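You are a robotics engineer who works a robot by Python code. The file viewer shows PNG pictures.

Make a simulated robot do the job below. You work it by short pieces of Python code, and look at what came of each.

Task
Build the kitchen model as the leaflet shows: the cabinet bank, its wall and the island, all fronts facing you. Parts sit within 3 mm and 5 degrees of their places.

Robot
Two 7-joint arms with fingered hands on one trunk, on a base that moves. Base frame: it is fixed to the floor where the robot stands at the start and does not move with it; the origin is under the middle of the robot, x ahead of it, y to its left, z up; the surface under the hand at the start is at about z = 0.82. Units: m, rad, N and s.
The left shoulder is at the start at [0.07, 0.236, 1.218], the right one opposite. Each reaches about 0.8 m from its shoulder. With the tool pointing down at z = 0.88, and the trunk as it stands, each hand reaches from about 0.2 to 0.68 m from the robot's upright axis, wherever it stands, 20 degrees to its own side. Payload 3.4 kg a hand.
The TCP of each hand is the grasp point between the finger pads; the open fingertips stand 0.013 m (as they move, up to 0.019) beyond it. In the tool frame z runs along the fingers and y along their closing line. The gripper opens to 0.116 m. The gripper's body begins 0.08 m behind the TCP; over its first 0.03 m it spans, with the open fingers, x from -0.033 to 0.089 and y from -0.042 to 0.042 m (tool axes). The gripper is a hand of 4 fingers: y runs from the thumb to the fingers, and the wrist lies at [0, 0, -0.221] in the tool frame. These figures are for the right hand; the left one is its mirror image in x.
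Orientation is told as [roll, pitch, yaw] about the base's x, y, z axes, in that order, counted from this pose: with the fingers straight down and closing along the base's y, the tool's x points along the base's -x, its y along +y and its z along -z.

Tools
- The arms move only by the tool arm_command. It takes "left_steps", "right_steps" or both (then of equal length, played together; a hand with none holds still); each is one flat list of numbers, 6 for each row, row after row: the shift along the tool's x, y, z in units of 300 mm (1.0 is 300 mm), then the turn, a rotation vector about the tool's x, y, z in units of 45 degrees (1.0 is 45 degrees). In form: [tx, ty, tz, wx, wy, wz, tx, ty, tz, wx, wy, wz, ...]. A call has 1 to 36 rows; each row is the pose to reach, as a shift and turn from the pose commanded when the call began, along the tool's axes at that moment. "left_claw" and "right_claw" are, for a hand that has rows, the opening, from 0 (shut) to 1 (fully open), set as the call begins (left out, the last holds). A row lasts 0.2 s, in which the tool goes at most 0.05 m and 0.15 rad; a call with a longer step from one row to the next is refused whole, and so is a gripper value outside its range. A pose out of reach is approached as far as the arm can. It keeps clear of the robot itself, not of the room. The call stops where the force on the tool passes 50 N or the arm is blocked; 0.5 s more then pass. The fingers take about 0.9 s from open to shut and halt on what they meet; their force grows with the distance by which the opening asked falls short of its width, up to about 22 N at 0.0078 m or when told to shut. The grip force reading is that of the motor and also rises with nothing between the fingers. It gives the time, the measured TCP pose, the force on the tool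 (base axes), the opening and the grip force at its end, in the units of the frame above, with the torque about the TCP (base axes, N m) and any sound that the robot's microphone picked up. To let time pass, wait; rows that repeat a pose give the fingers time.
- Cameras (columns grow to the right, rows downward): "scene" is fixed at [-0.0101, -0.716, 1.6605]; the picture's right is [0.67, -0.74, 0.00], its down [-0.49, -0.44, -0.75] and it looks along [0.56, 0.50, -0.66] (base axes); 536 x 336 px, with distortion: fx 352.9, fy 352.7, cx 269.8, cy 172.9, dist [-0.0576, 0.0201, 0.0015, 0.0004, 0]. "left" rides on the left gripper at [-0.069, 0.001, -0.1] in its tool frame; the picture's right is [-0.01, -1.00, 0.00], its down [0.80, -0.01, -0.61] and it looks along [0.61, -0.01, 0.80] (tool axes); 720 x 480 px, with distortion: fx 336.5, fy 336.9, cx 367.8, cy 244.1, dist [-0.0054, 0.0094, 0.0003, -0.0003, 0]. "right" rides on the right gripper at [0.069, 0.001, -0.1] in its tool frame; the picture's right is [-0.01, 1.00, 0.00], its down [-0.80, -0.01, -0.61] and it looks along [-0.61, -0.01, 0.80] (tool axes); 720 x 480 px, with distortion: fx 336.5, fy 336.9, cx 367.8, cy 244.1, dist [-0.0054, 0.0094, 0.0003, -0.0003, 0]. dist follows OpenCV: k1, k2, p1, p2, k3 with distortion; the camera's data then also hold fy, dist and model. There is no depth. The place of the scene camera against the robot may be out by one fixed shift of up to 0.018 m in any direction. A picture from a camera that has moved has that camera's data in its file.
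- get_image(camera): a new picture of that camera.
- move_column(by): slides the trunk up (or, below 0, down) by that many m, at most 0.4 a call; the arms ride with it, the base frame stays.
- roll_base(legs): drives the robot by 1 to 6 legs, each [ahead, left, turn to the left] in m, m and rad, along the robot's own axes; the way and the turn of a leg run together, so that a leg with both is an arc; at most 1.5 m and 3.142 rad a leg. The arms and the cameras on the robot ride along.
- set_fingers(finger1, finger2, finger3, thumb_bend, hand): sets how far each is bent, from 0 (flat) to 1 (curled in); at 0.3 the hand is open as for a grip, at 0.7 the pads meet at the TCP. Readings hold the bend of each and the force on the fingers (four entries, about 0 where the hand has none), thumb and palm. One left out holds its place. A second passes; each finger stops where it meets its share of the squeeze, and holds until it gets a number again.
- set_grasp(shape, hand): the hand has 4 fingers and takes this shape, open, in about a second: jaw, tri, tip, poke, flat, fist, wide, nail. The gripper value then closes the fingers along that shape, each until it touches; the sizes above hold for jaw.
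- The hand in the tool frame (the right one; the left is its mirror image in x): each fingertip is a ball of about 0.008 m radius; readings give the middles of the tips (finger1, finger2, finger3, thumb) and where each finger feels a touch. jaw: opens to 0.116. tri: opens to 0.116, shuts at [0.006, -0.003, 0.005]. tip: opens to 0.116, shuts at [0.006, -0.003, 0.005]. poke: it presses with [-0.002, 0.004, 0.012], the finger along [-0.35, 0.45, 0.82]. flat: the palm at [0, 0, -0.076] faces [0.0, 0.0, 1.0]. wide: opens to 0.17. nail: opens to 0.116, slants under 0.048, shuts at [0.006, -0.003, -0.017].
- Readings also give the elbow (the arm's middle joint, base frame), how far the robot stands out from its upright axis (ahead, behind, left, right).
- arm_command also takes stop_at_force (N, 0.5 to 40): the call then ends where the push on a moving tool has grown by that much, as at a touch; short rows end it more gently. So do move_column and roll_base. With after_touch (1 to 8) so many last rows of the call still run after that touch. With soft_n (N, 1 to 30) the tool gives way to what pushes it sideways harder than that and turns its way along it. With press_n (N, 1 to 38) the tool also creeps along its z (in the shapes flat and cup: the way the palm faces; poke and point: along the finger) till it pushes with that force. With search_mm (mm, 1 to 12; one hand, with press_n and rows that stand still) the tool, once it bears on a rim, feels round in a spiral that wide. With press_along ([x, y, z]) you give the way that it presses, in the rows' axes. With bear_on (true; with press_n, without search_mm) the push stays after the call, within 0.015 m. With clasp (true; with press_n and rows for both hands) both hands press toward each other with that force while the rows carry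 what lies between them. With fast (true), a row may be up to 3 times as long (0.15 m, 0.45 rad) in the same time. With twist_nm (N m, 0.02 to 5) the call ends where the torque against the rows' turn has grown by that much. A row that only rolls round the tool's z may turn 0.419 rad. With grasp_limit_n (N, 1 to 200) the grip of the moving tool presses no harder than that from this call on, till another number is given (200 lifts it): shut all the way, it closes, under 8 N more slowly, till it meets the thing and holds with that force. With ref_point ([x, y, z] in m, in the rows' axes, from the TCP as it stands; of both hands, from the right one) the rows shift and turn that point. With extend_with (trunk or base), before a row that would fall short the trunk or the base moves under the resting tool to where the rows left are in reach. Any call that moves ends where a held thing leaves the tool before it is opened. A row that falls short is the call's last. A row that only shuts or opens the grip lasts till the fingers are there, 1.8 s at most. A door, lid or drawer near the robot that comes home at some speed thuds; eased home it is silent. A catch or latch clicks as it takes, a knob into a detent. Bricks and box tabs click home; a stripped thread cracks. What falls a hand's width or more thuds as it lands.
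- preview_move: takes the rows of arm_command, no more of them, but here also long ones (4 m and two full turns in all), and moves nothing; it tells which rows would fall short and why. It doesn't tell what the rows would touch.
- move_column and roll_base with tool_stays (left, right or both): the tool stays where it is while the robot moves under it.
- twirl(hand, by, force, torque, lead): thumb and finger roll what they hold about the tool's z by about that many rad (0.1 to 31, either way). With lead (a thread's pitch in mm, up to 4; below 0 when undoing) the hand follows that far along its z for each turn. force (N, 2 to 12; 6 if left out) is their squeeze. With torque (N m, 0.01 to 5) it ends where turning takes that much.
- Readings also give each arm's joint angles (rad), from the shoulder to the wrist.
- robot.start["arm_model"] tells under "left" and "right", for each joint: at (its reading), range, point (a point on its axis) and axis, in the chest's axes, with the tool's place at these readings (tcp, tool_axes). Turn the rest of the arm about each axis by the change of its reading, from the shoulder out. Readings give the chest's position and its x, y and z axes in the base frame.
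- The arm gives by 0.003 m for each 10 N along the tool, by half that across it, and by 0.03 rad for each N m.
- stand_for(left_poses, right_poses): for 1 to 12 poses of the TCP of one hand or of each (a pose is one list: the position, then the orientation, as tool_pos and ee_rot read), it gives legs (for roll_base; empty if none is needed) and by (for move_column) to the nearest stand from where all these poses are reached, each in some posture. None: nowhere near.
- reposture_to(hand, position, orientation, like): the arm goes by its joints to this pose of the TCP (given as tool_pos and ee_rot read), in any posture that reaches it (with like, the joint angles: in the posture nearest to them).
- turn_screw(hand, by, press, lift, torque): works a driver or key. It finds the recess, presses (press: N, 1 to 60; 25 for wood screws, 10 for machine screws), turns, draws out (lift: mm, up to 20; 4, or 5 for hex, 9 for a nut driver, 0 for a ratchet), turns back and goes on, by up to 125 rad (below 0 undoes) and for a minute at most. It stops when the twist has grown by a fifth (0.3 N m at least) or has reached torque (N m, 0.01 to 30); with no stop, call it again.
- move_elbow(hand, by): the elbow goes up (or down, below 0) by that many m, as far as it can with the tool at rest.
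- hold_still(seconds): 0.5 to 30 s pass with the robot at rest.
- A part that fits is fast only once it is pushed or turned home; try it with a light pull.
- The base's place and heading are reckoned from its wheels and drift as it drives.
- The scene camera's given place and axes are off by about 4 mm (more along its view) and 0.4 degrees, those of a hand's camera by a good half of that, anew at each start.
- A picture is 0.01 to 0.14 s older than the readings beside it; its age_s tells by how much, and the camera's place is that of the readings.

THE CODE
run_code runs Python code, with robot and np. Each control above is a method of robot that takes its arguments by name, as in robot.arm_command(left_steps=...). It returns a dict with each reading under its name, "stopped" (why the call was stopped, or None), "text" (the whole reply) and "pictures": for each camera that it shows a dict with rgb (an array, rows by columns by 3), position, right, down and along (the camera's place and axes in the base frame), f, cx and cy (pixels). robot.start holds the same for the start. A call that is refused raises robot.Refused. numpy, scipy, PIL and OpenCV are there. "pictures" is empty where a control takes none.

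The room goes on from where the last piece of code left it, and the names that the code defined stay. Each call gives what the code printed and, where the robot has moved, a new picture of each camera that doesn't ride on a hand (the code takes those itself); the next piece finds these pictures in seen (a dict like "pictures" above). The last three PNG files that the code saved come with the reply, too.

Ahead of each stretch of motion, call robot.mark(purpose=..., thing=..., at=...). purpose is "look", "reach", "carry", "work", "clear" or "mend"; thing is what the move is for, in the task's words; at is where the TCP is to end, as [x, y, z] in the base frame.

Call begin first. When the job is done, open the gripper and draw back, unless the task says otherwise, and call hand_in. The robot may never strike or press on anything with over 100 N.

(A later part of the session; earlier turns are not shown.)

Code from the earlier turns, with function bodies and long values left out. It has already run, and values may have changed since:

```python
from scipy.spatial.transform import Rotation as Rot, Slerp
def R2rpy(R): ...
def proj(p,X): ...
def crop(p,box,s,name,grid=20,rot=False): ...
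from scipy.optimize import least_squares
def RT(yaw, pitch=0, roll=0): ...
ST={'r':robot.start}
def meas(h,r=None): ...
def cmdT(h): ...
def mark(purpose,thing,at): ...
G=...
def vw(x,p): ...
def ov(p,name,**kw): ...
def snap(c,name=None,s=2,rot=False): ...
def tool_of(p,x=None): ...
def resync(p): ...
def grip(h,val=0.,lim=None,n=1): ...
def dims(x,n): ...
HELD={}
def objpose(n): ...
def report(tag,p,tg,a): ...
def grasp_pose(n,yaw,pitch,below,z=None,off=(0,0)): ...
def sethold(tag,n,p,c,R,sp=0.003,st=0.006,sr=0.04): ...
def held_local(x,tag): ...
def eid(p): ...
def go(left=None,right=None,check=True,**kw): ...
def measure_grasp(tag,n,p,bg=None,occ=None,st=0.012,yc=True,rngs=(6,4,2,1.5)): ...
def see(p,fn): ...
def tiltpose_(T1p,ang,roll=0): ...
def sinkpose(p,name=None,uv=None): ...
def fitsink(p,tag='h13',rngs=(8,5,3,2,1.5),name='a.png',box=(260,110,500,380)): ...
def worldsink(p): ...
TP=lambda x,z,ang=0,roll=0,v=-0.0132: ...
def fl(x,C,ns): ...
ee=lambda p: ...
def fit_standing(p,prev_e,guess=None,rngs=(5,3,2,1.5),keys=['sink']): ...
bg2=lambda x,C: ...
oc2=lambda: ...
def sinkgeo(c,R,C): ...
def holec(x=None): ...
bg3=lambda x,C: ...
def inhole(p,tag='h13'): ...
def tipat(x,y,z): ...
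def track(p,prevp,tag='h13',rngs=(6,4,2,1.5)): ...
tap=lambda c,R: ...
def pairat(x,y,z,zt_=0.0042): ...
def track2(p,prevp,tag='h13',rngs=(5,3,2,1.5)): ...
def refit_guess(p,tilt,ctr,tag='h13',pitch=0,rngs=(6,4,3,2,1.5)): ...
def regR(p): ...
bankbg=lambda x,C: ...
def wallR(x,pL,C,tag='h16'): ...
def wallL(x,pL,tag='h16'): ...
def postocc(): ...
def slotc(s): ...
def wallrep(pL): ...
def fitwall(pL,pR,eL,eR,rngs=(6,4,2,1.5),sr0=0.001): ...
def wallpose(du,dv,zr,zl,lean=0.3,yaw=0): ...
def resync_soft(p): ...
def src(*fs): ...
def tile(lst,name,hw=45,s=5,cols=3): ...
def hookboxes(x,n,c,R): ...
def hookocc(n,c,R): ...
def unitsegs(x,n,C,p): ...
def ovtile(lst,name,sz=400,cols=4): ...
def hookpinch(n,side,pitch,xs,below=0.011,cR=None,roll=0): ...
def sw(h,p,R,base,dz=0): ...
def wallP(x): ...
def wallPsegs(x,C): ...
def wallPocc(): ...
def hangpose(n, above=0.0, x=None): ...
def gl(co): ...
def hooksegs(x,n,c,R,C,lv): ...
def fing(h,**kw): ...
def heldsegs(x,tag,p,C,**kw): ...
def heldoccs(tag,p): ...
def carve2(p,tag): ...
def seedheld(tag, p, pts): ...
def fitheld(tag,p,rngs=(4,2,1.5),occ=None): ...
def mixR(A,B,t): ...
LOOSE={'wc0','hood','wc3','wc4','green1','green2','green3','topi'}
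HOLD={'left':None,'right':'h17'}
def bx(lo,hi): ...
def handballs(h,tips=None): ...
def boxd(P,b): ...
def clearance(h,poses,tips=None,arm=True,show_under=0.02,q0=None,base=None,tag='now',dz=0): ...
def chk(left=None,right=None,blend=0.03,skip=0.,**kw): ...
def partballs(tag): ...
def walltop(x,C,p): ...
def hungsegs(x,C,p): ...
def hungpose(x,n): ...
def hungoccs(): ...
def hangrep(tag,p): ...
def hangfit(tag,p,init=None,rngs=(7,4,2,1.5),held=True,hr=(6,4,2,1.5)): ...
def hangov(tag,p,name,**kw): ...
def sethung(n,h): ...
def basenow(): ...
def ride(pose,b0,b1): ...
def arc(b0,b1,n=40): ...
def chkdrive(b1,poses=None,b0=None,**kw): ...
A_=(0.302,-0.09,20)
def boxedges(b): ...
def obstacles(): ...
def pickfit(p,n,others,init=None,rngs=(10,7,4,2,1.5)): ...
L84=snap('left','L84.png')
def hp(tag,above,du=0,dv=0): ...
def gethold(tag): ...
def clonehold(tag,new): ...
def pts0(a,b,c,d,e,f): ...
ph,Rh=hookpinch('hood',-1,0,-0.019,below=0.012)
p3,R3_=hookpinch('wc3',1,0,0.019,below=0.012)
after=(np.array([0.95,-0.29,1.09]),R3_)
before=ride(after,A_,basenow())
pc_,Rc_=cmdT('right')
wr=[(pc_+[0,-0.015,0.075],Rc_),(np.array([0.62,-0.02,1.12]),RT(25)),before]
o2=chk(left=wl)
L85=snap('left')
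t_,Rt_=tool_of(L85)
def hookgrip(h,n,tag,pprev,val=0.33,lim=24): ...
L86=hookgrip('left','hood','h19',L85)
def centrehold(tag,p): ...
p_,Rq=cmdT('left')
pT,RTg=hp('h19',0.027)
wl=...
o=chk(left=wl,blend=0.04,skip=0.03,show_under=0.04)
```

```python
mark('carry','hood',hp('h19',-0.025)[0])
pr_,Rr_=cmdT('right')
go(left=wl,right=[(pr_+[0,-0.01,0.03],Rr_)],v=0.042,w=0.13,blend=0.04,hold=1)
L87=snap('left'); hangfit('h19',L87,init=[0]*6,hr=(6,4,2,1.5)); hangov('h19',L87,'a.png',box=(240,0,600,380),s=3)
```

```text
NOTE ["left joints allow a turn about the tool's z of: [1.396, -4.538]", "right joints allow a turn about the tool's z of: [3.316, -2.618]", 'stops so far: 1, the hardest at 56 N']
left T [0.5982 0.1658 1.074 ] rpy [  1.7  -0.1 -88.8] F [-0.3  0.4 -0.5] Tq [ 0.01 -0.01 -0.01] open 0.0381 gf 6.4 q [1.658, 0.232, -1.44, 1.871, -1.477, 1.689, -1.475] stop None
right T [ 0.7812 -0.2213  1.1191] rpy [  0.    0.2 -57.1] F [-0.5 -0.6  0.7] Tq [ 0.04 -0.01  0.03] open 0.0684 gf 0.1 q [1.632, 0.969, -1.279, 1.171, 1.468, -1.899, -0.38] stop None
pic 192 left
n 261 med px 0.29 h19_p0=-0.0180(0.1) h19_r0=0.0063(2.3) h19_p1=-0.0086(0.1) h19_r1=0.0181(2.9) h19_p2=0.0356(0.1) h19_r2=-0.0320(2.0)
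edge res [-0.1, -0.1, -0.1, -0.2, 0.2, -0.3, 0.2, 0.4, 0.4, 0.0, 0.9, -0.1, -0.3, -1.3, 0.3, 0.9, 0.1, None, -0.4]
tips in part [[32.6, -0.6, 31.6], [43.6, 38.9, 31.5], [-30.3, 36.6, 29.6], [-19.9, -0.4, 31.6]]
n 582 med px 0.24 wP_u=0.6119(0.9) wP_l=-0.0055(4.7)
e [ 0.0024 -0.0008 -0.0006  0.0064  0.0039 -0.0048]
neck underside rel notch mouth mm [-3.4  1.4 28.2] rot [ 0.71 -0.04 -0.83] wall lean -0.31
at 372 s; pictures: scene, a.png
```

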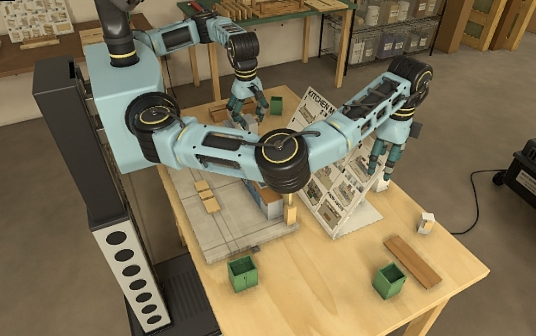

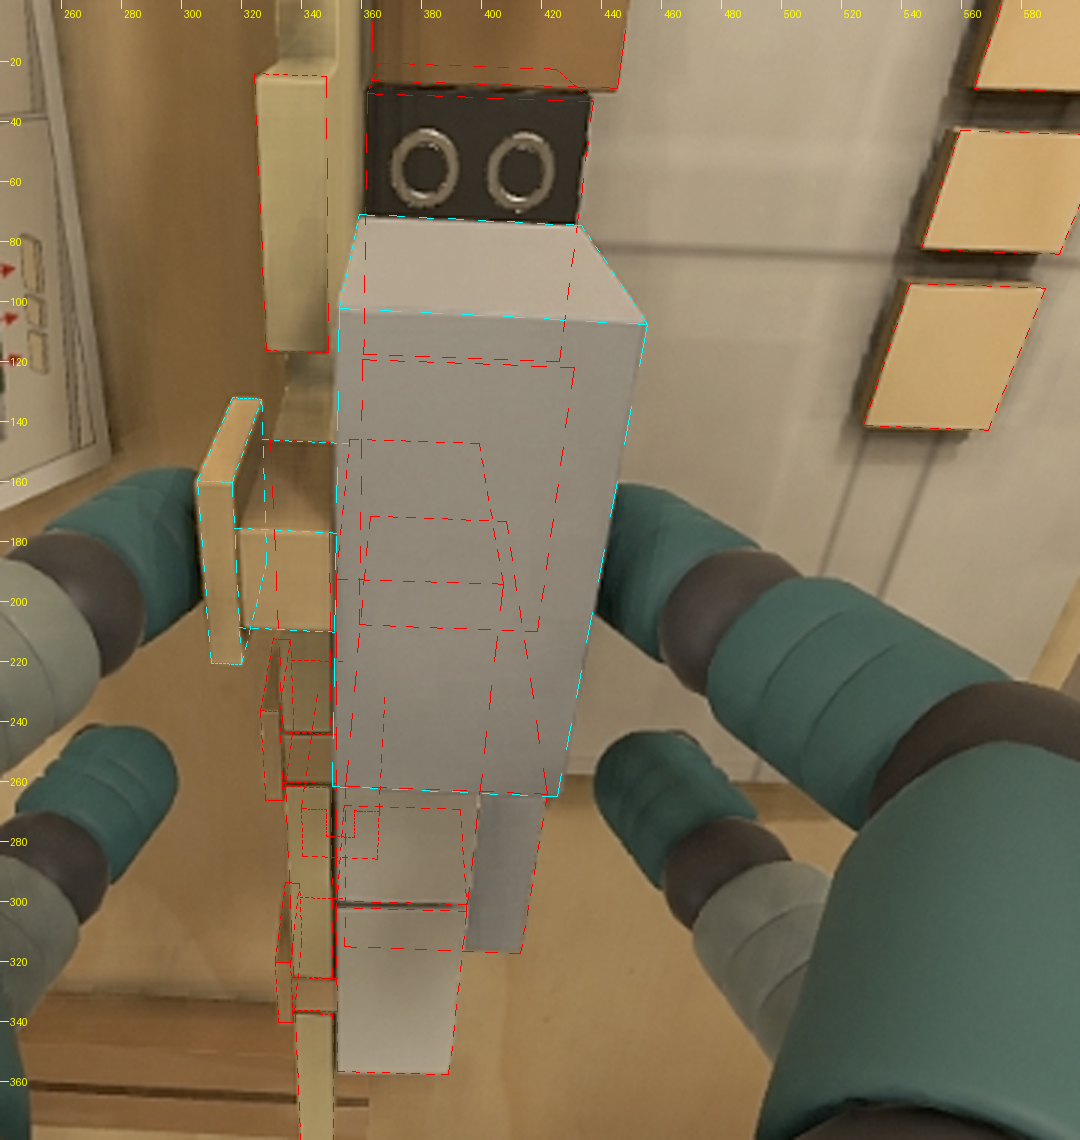

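```python
resync(L87)
wl=[hp('h19',0.023,-0.002,-0.001),hp('h19',0.012,-0.002,-0.001),hp('h19',0.003)]
chk(left=wl,blend=0.002)
go(left=wl,v=0.005,w=0.04,blend=0.002,hold=1,stop_at_force=2.5)
L88=snap('left'); hangfit('h19',L88,init=ee(L87),hr=(4,2,1.5),rngs=(5,3,2,1.5))
hangov('h19',L88,'a.png',box=(240,0,600,380),s=3)
crop(L88,(290,110,390,250),8,'b.png',grid=10)
```

```text
tool by camera [0.5955 0.1649 1.0736] [  1.66   0.21 -89.05]
left clearance mm {'wall': (0.8, 'part', 1.0), 'wc1': (2.3, 'part', 1.0)}
NOTE ["left joints allow a turn about the tool's z of: [1.396, -4.538]", 'stops so far: 1, the hardest at 56 N']
left T [0.6002 0.1635 1.0481] rpy [  1.5  -0.9 -87.8] F [-0.5  0.4  0.4] Tq [ 0.02  0.02 -0.01] open 0.0381 gf 6.2 q [1.614, 0.237, -1.482, 1.874, -1.531, 1.639, -1.466] stop None
pic 193 left
n 285 med px 0.32 h19_p0=-0.0179(0.1) h19_r0=0.0093(1.3) h19_p1=-0.0089(0.1) h19_r1=0.0242(3.6) h19_p2=0.0355(0.1) h19_r2=-0.0295(2.2)
edge res [-0.0, -0.0, -0.3, -0.2, 0.4, -0.0, 0.2, 0.4, 0.5, 0.4, 0.8, 0.1, -0.3, -1.2, 0.5, 0.1, 0.3, None, -0.3]
tips in part [[32.6, -0.7, 31.7], [43.7, 38.8, 31.5], [-30.2, 36.6, 29.2], [-19.8, -0.3, 31.4]]
n 589 med px 0.19 wP_u=0.6119(0.9) wP_l=-0.0071(4.6)
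e [ 0.0043 -0.0004  0.0013 -0.0017  0.0039 -0.0026]
neck underside rel notch mouth mm [-0.2  0.2  2.7] rot [-0.4   0.53  0.31] wall lean -0.41
at 373 s; pictures: scene, a.png, b.png
```

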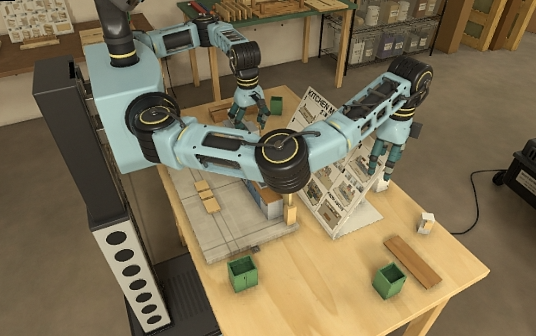

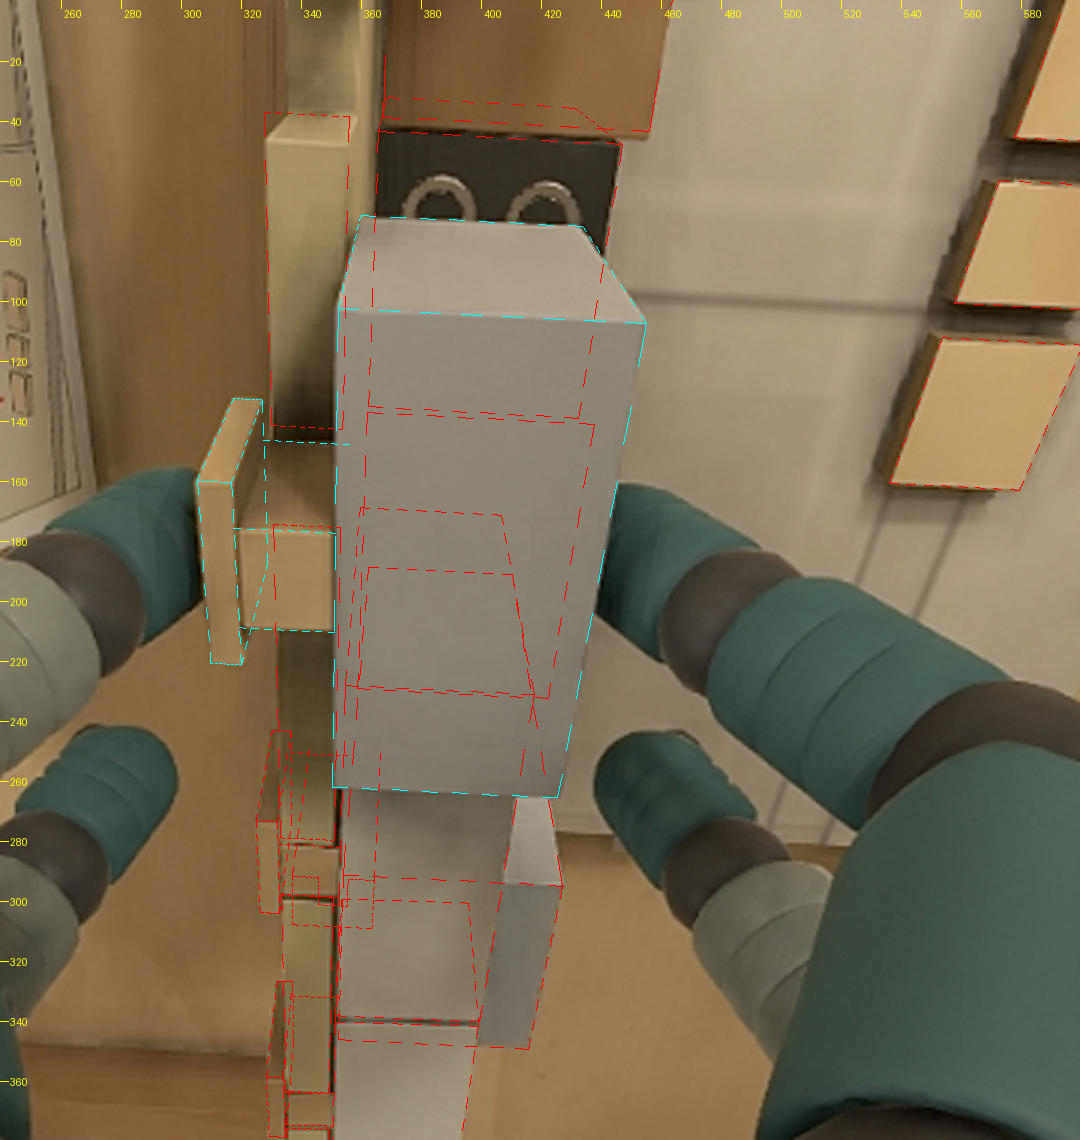

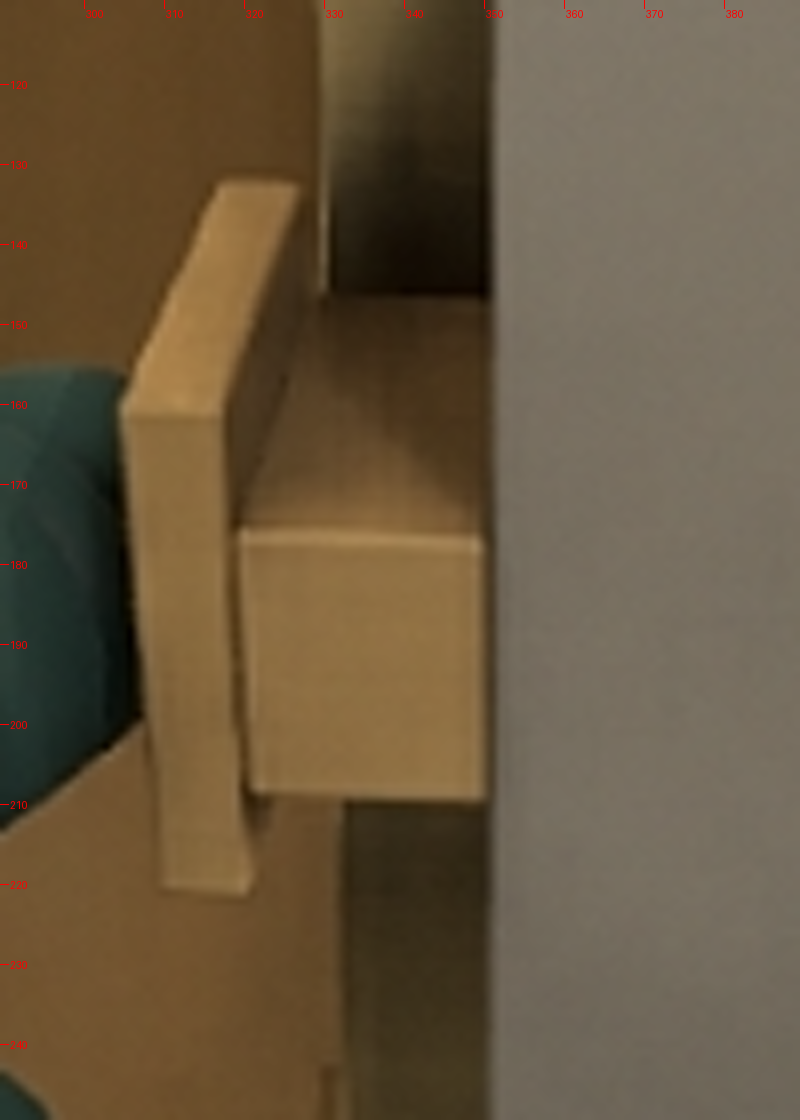

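```python
def seedpic(p,pts,sp=0.002,sr=0.003):
    ks=[eid(p)+str(i) for i in range(6)]; z0=np.array([G[k] for k in ks])
    def f(z):
        x=dict(G); x.update(zip(ks,z)); V=vw(x,p)
        return np.r_[np.concatenate([proj(V,np.array(X)[None])[0]-uv for X,uv in pts])/0.7,(z-z0)[:3]/sp,(z-z0)[3:]/sr]
    s=least_squares(f,z0); G.update(zip(ks,s.x)); print('seed res',(s.fun[:-6]*0.7).round(1),s.x.round(4))
def wpt(k,sv,su):
    c,R=wallP(G); return c+R@[su*G['wall_d']/2,G[f'wall_n{k}']+sv*G['wall_nw']/2,G['wall_h']]
crop(L88,(310,20,380,70),12,'b.png',grid=10); crop(L87,(310,0,380,50),12,'c.png',grid=10)
seedpic(L88,[(wpt(3,1,1),(328.5,46)),(wpt(3,1,-1),(356.5,47)),(wpt(1,1,1),(333.5,299.5))])
hangfit('h19',L88,held=False,rngs=(2,1.5))
hangov('h19',L88,'a.png',box=(240,0,600,380),s=3)
```

```text
seed res [ 0.1 -0.3 -0.2  0.2  0.2  0.2] [ 0.0043 -0.0018 -0.0011 -0.0019  0.0035 -0.002 ]
n 453 med px 0.19 wP_u=0.6117(0.9) wP_l=-0.0035(4.8)
e [ 0.004  -0.0029 -0.0008  0.006   0.0043 -0.0032]
neck underside rel notch mouth mm [-0.3 -2.1  3.3] rot [0.05 0.35 0.28] wall lean -0.2
at 373 s; pictures: b.png, c.png, a.png
```

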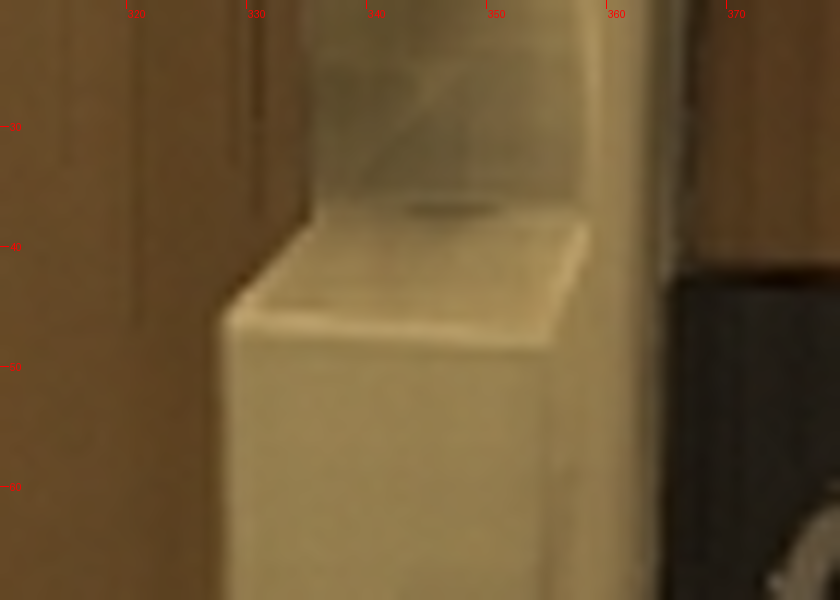

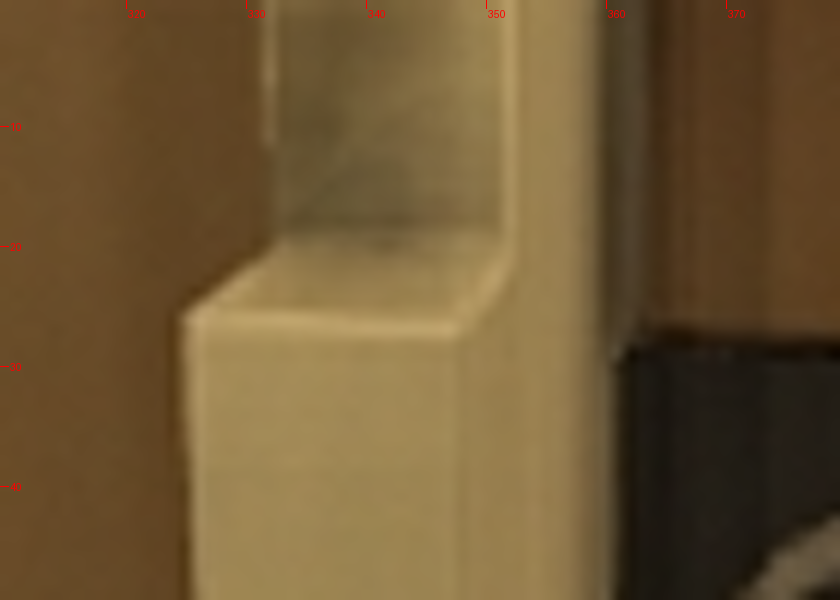

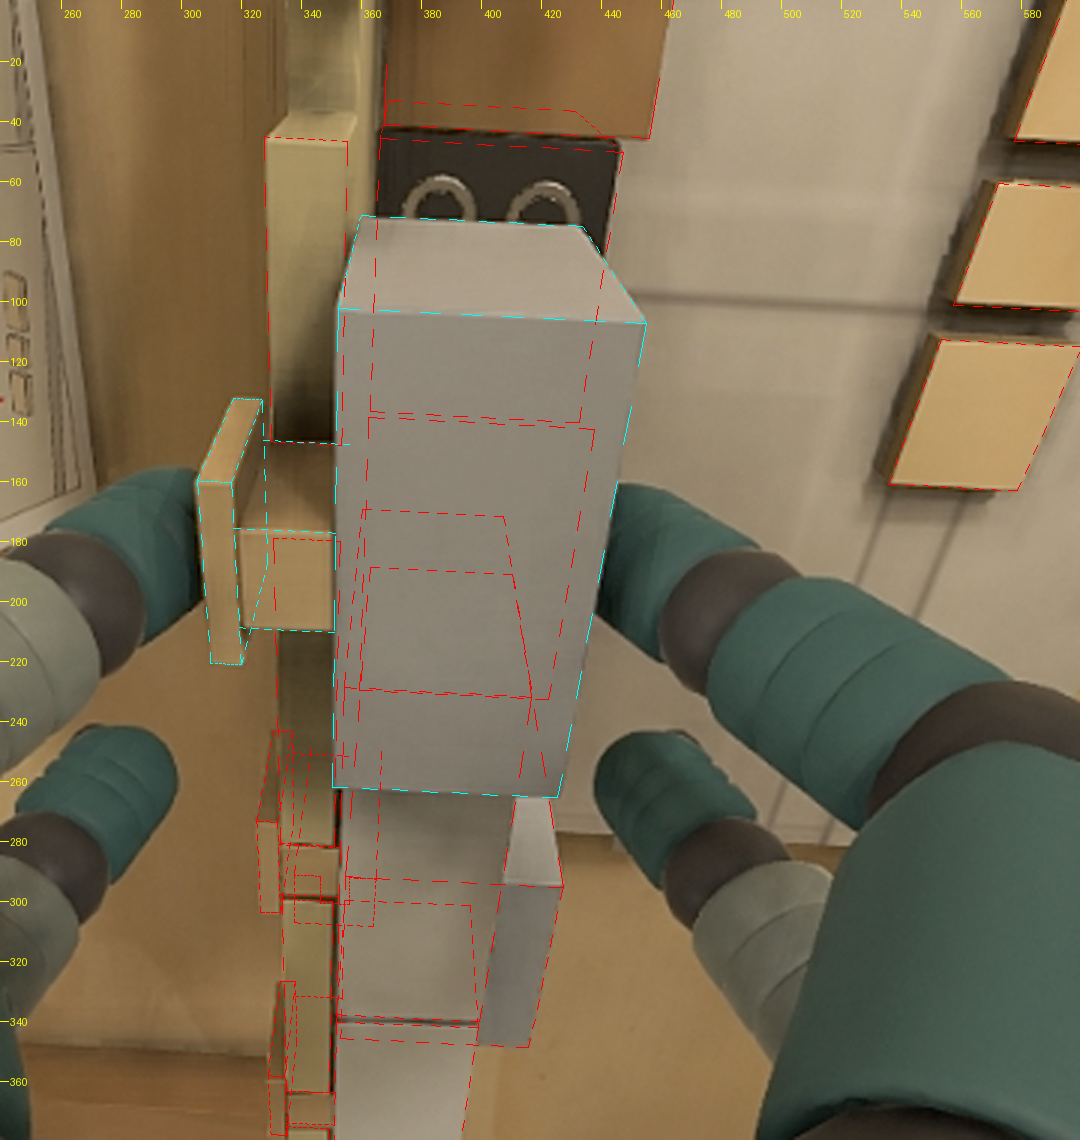

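```python
pc_,Rc_=cmdT('left')
go(left=[(pc_+[0.0001,0.0024,-0.001],Rc_)],v=0.003,hold=1,stop_at_force=2.5)
L89=snap('left'); hangfit('h19',L89,init=ee(L88),hr=(3,2,1.5),rngs=(3,2,1.5))
hangov('h19',L89,'a.png',box=(240,0,600,380),s=3)
crop(L89,(290,110,390,250),8,'b.png',grid=10)
```

```text
NOTE ["left joints allow a turn about the tool's z of: [1.396, -4.538]", 'stops so far: 1, the hardest at 56 N']
left T [0.6007 0.1668 1.0477] rpy [  1.5  -1.  -87.8] F [-0.4 -0.4 -0.4] Tq [ 0.   -0.01 -0.02] open 0.0381 gf 6.4 q [1.613, 0.25, -1.484, 1.885, -1.534, 1.635, -1.466] stop None
pic 194 left
n 286 med px 0.32 h19_p0=-0.0179(0.1) h19_r0=0.0092(1.3) h19_p1=-0.0090(0.1) h19_r1=0.0288(3.4) h19_p2=0.0355(0.1) h19_r2=-0.0265(2.1)
edge res [-0.1, -0.1, -0.5, -0.2, 0.2, -0.1, 0.3, 0.4, 0.6, 0.4, 0.7, 0.1, -0.4, -1.0, 0.5, -0.5, 0.4, None, -0.1]
tips in part [[32.6, -0.8, 31.9], [43.9, 38.6, 31.7], [-30.1, 36.7, 29.1], [-19.8, -0.3, 31.3]]
n 603 med px 0.25 wP_u=0.6118(0.9) wP_l=-0.0048(4.7)
e [ 0.0034 -0.0026 -0.0016  0.008   0.0043 -0.0064]
neck underside rel notch mouth mm [-0.3  0.8  1.1] rot [0.16 0.66 0.4 ] wall lean -0.27
at 374 s; pictures: scene, a.png, b.png
```

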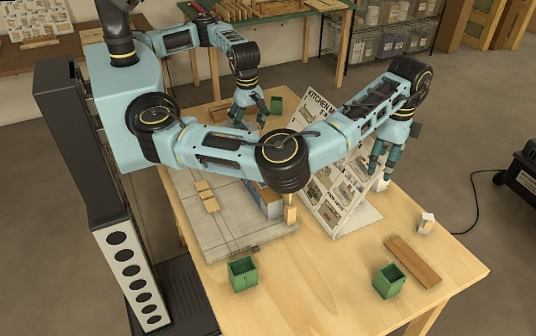

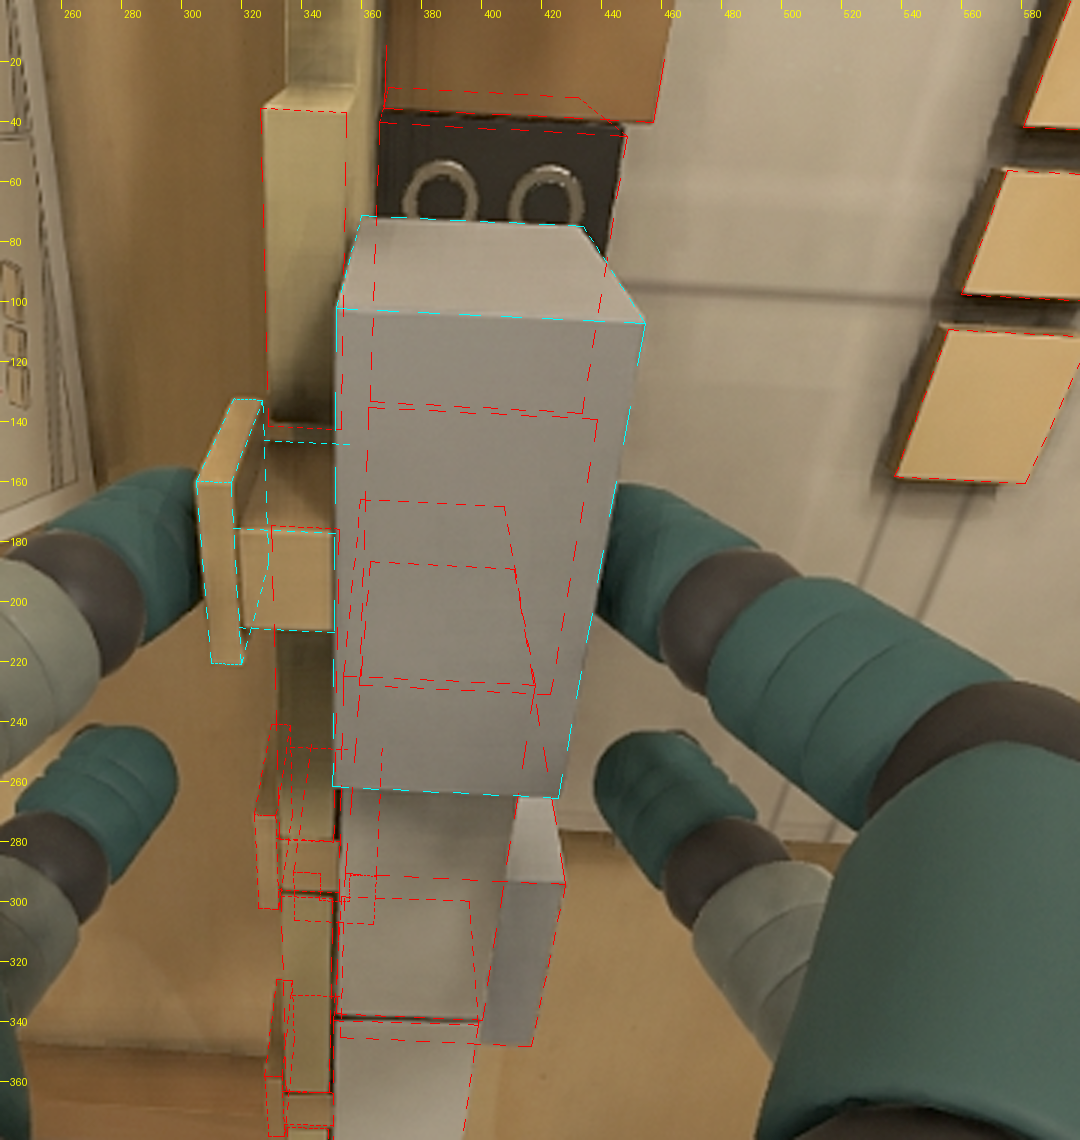

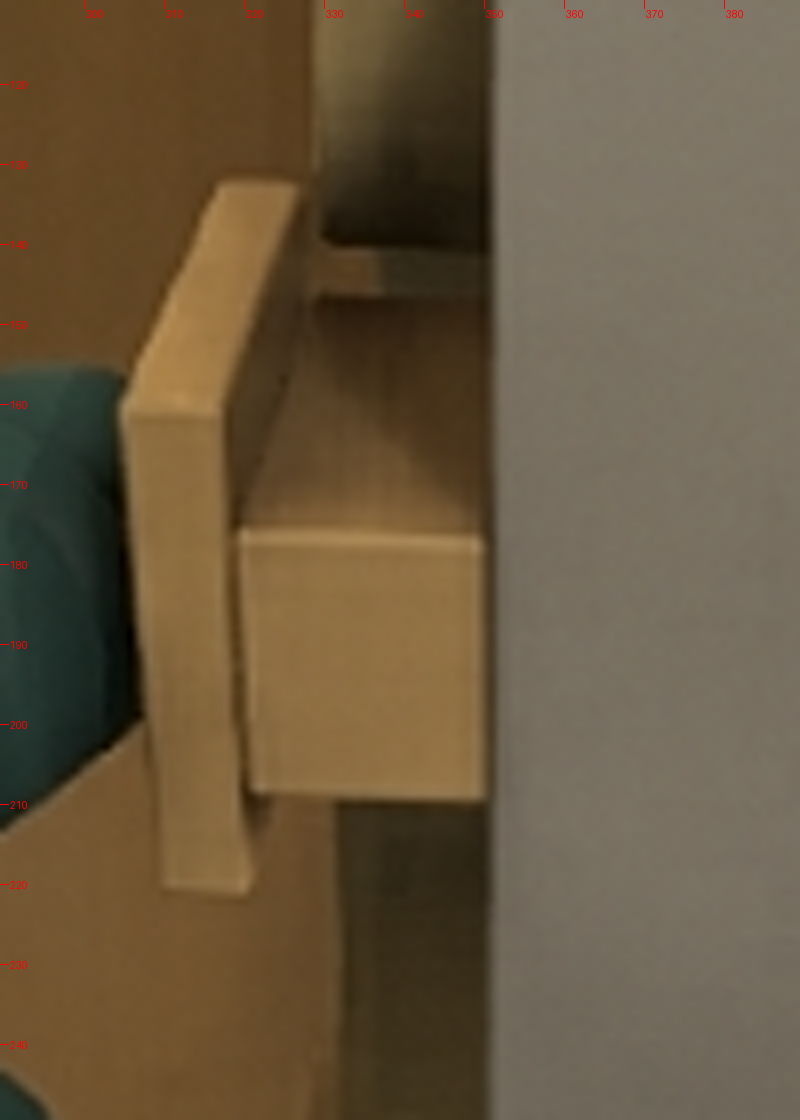

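```python
def nudge(h,d,tol=0.00035,tries=3,dzs=-0.0004):
    # small shift judged by the readings
    goal=meas(h)[0]+d; pc_,Rc_=cmdT(h); step=np.array(d,float)
    for k in range(tries):
        pc_=pc_+step*[1,1,0]+[0,0,d[2] if k==0 else dzs]
        go(**{h:[(pc_,Rc_)]},v=0.003,quiet=True,stop_at_force=2.5)
        e=goal-meas(h)[0]; print('left to go',(e*1000).round(2))
        if np.abs(e[:2]).max()<tol or ST['r']['stopped']: break
        step=e*0.8
    return e
nudge('left',np.array([0.0001,-0.0009,-0.0008]),tol=0.0005,tries=2)
pc_,Rc_=cmdT('left')
go(left=[(pc_+[0,0,-0.031],Rc_)],v=0.003,blend=0,stop_at_force=2.8)
L90=snap('left'); hangfit('h19',L90,init=ee(L89),hr=(5,3,2,1.5),rngs=(3,2,1.5))
hangov('h19',L90,'a.png',box=(240,0,600,380),s=3)
crop(L90,(290,110,390,250),8,'b.png',grid=10)
```

```text
NOTE ["left joints allow a turn about the tool's z of: [1.396, -4.538]", 'stops so far: 1, the hardest at 56 N']
left to go [-0.29 -0.19  1.6 ]
STOPPED stopped in row 12 (left hand): the force on the tool changed by as much as was asked; the commanded pose now lies on the row's line, as far along as the tool got
NOTE ["left joints allow a turn about the tool's z of: [1.396, -4.538]", 'stops so far: 1, the hardest at 56 N', "stopped in row 12 (left hand): the force on the tool changed by as much as was asked; the commanded pose now lies on the row's line, as far along as the tool got"]
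left T [0.6017 0.1644 1.0181] rpy [  1.5  -1.  -87.8] F [-0.6  1.   1. ] Tq [ 0.   -0.03  0.01] open 0.038 gf 6.4 q [1.569, 0.244, -1.534, 1.887, -1.59, 1.592, -1.464] stop stopped in row 12 (left hand): the force on the tool changed by as much as was asked; the commanded pose now lies on the row's line, as far along as the tool got
pic 195 left
n 147 med px 0.14 h19_p0=-0.0179(0.1) h19_r0=0.0024(1.7) h19_p1=-0.0082(0.2) h19_r1=0.0092(4.2) h19_p2=0.0350(0.1) h19_r2=-0.0216(2.5)
edge res [0.3, 0.0, -0.0, -0.1, -0.2, -0.0, -0.1, 1.0, 0.5, None, 0.9, 0.6, 0.1, 1.5, 1.0, None, None, None, 1.0]
tips in part [[33.6, -0.1, 30.4], [43.8, 38.2, 30.7], [-30.2, 36.6, 29.5], [-20.1, -0.4, 31.3]]
n 683 med px 0.22 wP_u=0.6119(0.9) wP_l=-0.0053(4.6)
e [ 0.004  -0.0005  0.0009  0.002   0.0033 -0.0057]
neck underside rel notch mouth mm [ -0.1   0.7 -26. ] rot [-0.56 -0.45  0.72] wall lean -0.31
at 378 s; pictures: scene, a.png, b.png
```

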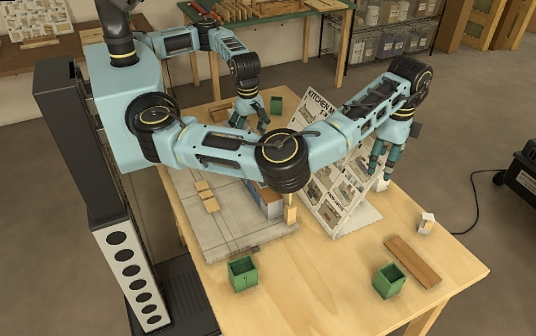

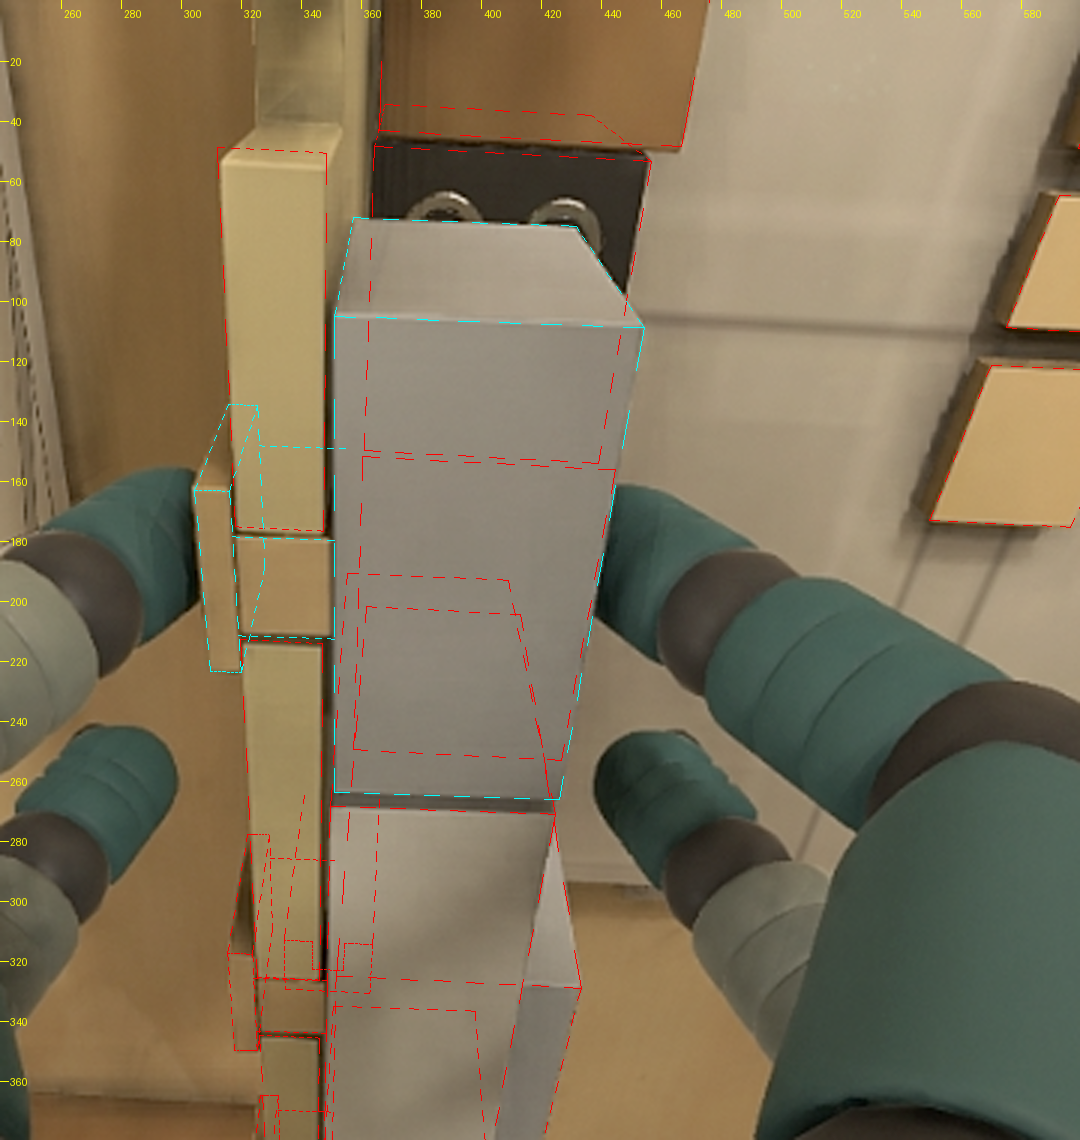

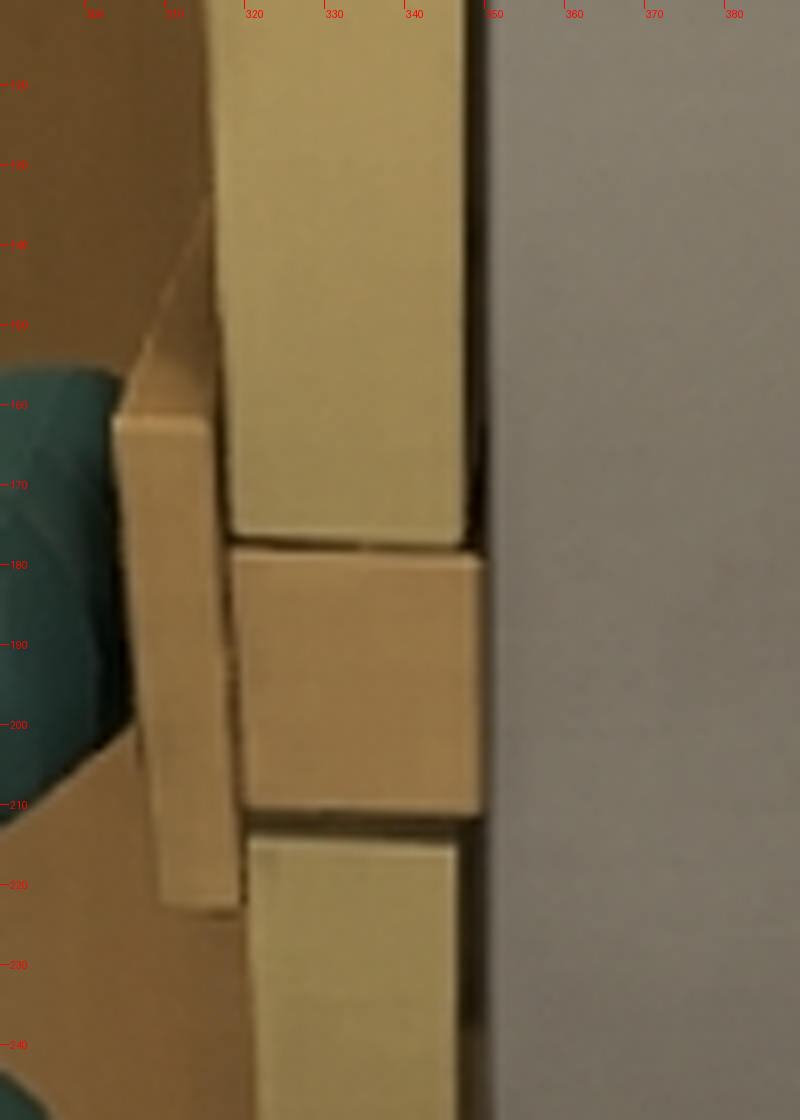

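```python
pg3,Rg3=grasp_pose('green3',np.degrees(G['green3_a']),-10,0.018); print(pg3,dims(G,'green3'))
mark('clear','hood',pg3+[0,0,0.06])
grip('left',0.56); sethung('hood','left')
pc_,Rc_=cmdT('left')
wl=[(pc_+[0,0,0.075],Rc_),(np.array([0.72,0.36,1.11]),mixR(Rc_,Rg3,0.5)),(np.array([0.85,0.51,1.0]),Rg3),(pg3+[0,0,0.05],Rg3)]
o=chk(left=wl,skip=0.04,blend=0.04,show_under=0.03)
assert min(v[0] for v in list(o['left'].values())+[(99,)])>4
mark('reach','green drawer unit',pg3)
go(left=wl,v=0.045,w=0.14,blend=0.04,hold=1)
L91=snap('left','L91.png'); pickfit(L91,'green3',[],init=ee(L84)); ov(L91,'a.png',box=(200,0,550,330),s=3)
```

```text
[0.8712 0.5192 0.8786] (np.float64(0.04959278683916862), np.float64(0.03859592534515476), np.float64(0.07183117087380428))
left T [0.6016 0.1639 1.0181] rpy [  1.5  -0.9 -87.8] F [ 0.2 -0.   0.6] Tq [ 0.04 -0.   -0.01] open 0.0652 gf 0.1 q [1.569, 0.244, -1.534, 1.887, -1.59, 1.592, -1.464] stop None
tips [[-0.019, 0.0403, 0.0053], [0.0184, 0.0417, 0.005], [0.0189, -0.0413, 0.005], [-0.0177, -0.0403, 0.0046]] ff [0.0, 0.0, 0.0, 0.0, 0.1, 0.0]
left clearance mm {'hood': (9.4, 'f4', 0.0), 'wc1': (11.1, 'f3', 0.0), 'hoodhook': (16.9, 'f1', 0.0), 'wall': (20.2, 'f2', 0.0), 'wc1hook': (22.9, 'f2', 0.0), 'green3': (26.9, 'f3', 1.0)}
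NOTE ["left joints allow a turn about the tool's z of: [1.047, -4.887]", 'stops so far: 1, the hardest at 56 N']
left T [0.8703 0.5212 0.9317] rpy [  0.3  -9.9 -33.6] F [ 0.6  0.3 -0.1] Tq [ 0.01 -0.01  0.  ] open 0.0648 gf 0.1 q [1.347, 0.695, -1.417, 0.951, -1.66, 1.312, -1.918] stop None
pic 196 left
n 274 med px 0.21
e [0.0009, -0.001, -0.0002, 0.0009, -0.0, -0.0007]
at 383 s; pictures: scene, L91.png, a.png
```

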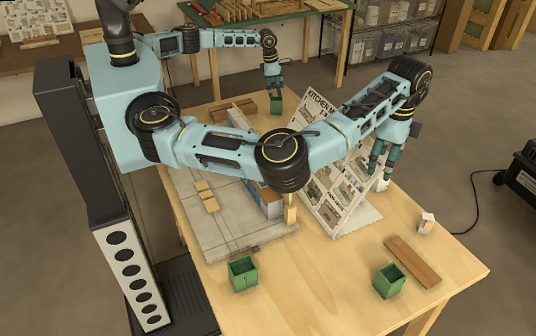

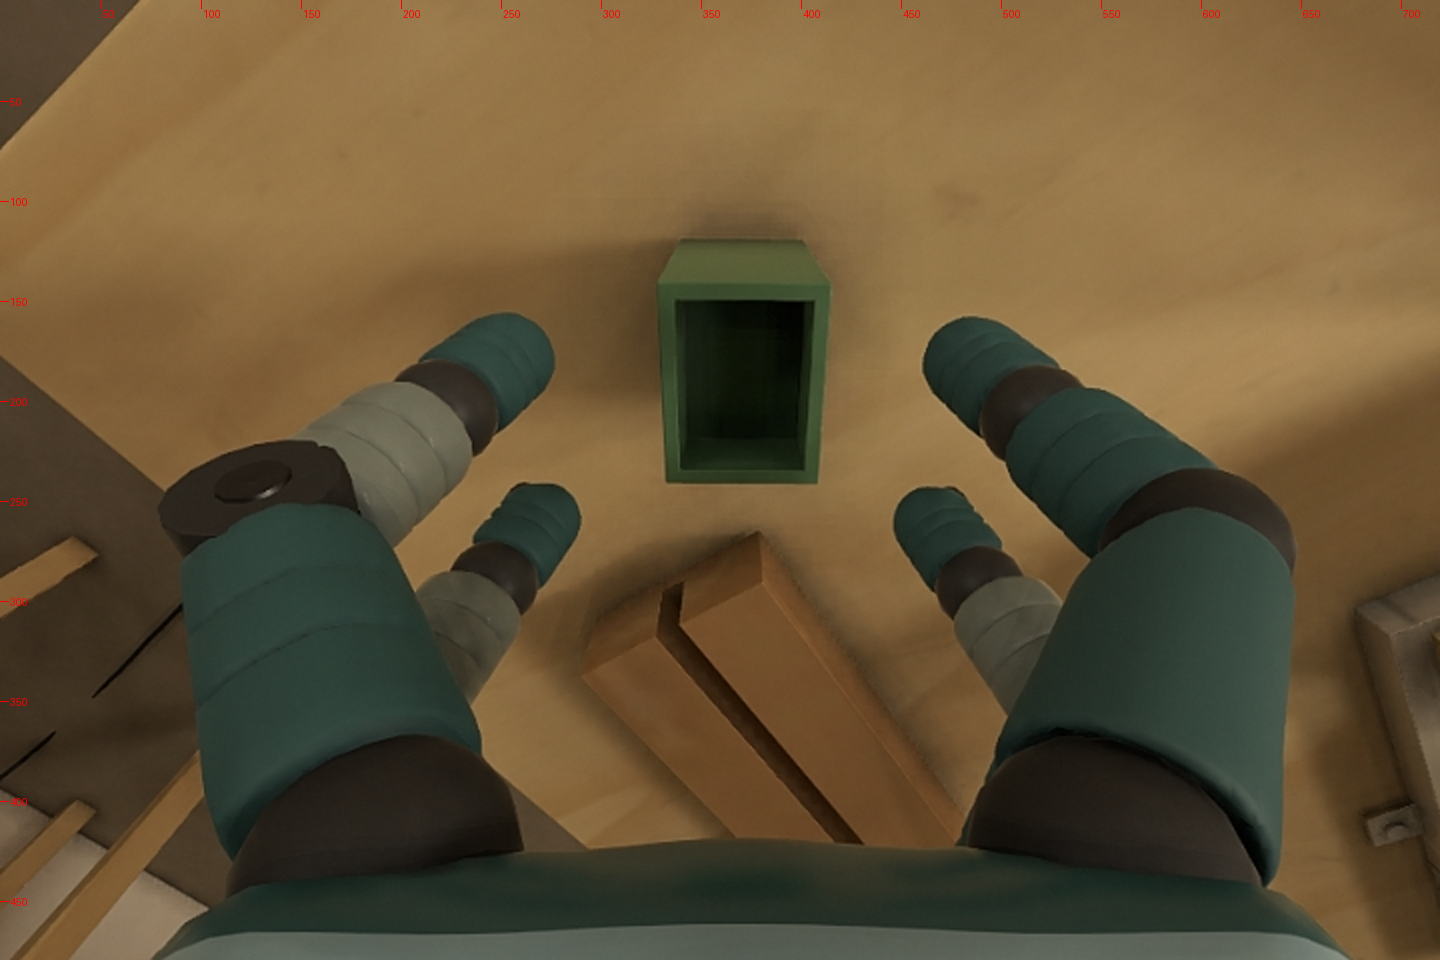

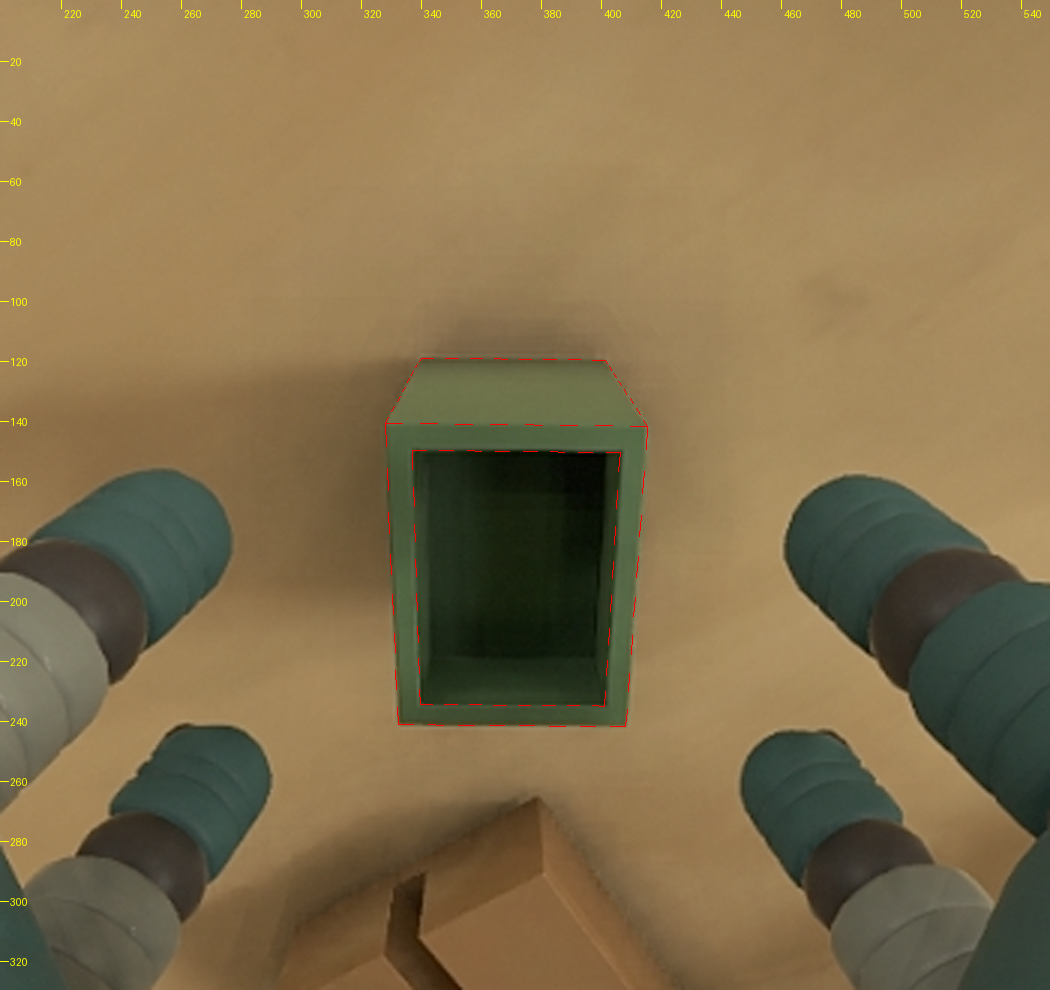

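```python
resync(L91)
go(left=[(pg3,Rg3)],v=0.025,hold=1,left_claw=0.5)
L92=snap('left'); pickfit(L92,'green3',[],init=ee(L91),rngs=(8,5,3,2,1.5))
t_,Rt_=tool_of(L92); e_=Rg3.T@(t_-pg3); print('tool minus wanted (tool axes)',(e_*1000).round(1),np.degrees(Rot.from_matrix(Rg3.T@Rt_).as_rotvec()).round(2))
if np.abs(e_[:2]).max()>0.0018:
    resync(L92); go(left=[(pg3,Rg3)],v=0.005,quiet=True)
grip('left',0.25,14)
L93=snap('left'); see(L93,lambda x,C:[])
for i in range(6): G[eid(L93)+str(i)]=ee(L92)[i]
measure_grasp('h20','green3',L93); ov(L93,'a.png',box=(200,0,550,330),s=3)
```

```text
tool by camera [0.8723 0.5192 0.9306] [  0.14  -9.97 -33.56]
NOTE ["left joints allow a turn about the tool's z of: [0.873, -4.887]", 'stops so far: 1, the hardest at 56 N']
left T [0.8712 0.5204 0.8779] rpy [  0.2  -9.9 -33.5] F [-0.5  0.5 -0.1] Tq [0.01 0.01 0.02] open 0.0574 gf 0.1 q [1.264, 0.641, -1.428, 0.852, -1.665, 1.213, -1.965] stop None
pic 197 left
n 300 med px 0.17
e [0.0001, -0.0001, 0.0004, -0.0008, -0.0002, -0.0008]
tool minus wanted (tool axes) [-0.3  0.6 -0.1] [-0.13  0.02 -0.01]
left T [0.8713 0.5205 0.8776] rpy [  0.2 -10.  -33.7] F [-0.3 -0.3 -0.3] Tq [-0.01  0.01  0.02] open 0.0357 gf 14.1 q [1.264, 0.641, -1.428, 0.853, -1.665, 1.213, -1.965] stop None
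tips [[-0.0193, 0.0244, 0.0042], [0.0195, 0.0248, 0.0029], [0.0194, -0.0249, 0.0041], [-0.0189, -0.0242, 0.0037]] ff [12.4, 11.7, 11.6, 0.1, 12.5, 0.0]
['left_touch: [[-0.0188, 0.0198, 0.0039], [0.0182, 0.0201, 0.0039], [0.0189, -0.0188, 0.0044], [-0.0186, -0.0184, 0.005]]']
pic 198 left
n 60 med px 0.07 h20_p0=0.0101(0.4) h20_r0=-0.0121(5.1) h20_p1=-0.0001(0.2) h20_r1=-0.0019(6.6) h20_p2=0.0582(1.2) h20_r2=0.0055(6.8)
part bottom [0.872  0.5196 0.8194] minus target [ 0.2  0.8 -1.4] rot [-0.69 -0.11  0.32]
tips in part [[19.8, 23.5, 58.6], [-18.6, 24.2, 53.2], [-18.6, -25.5, 51.3], [19.1, -25.1, 58.3]]
edge res [-2.6, -1.2, -1.4, -1.1, -2.9, 1.6, -2.7, 1.9, 0.0, 0.1, 0.1]
at 385 s; pictures: scene, a.png
```

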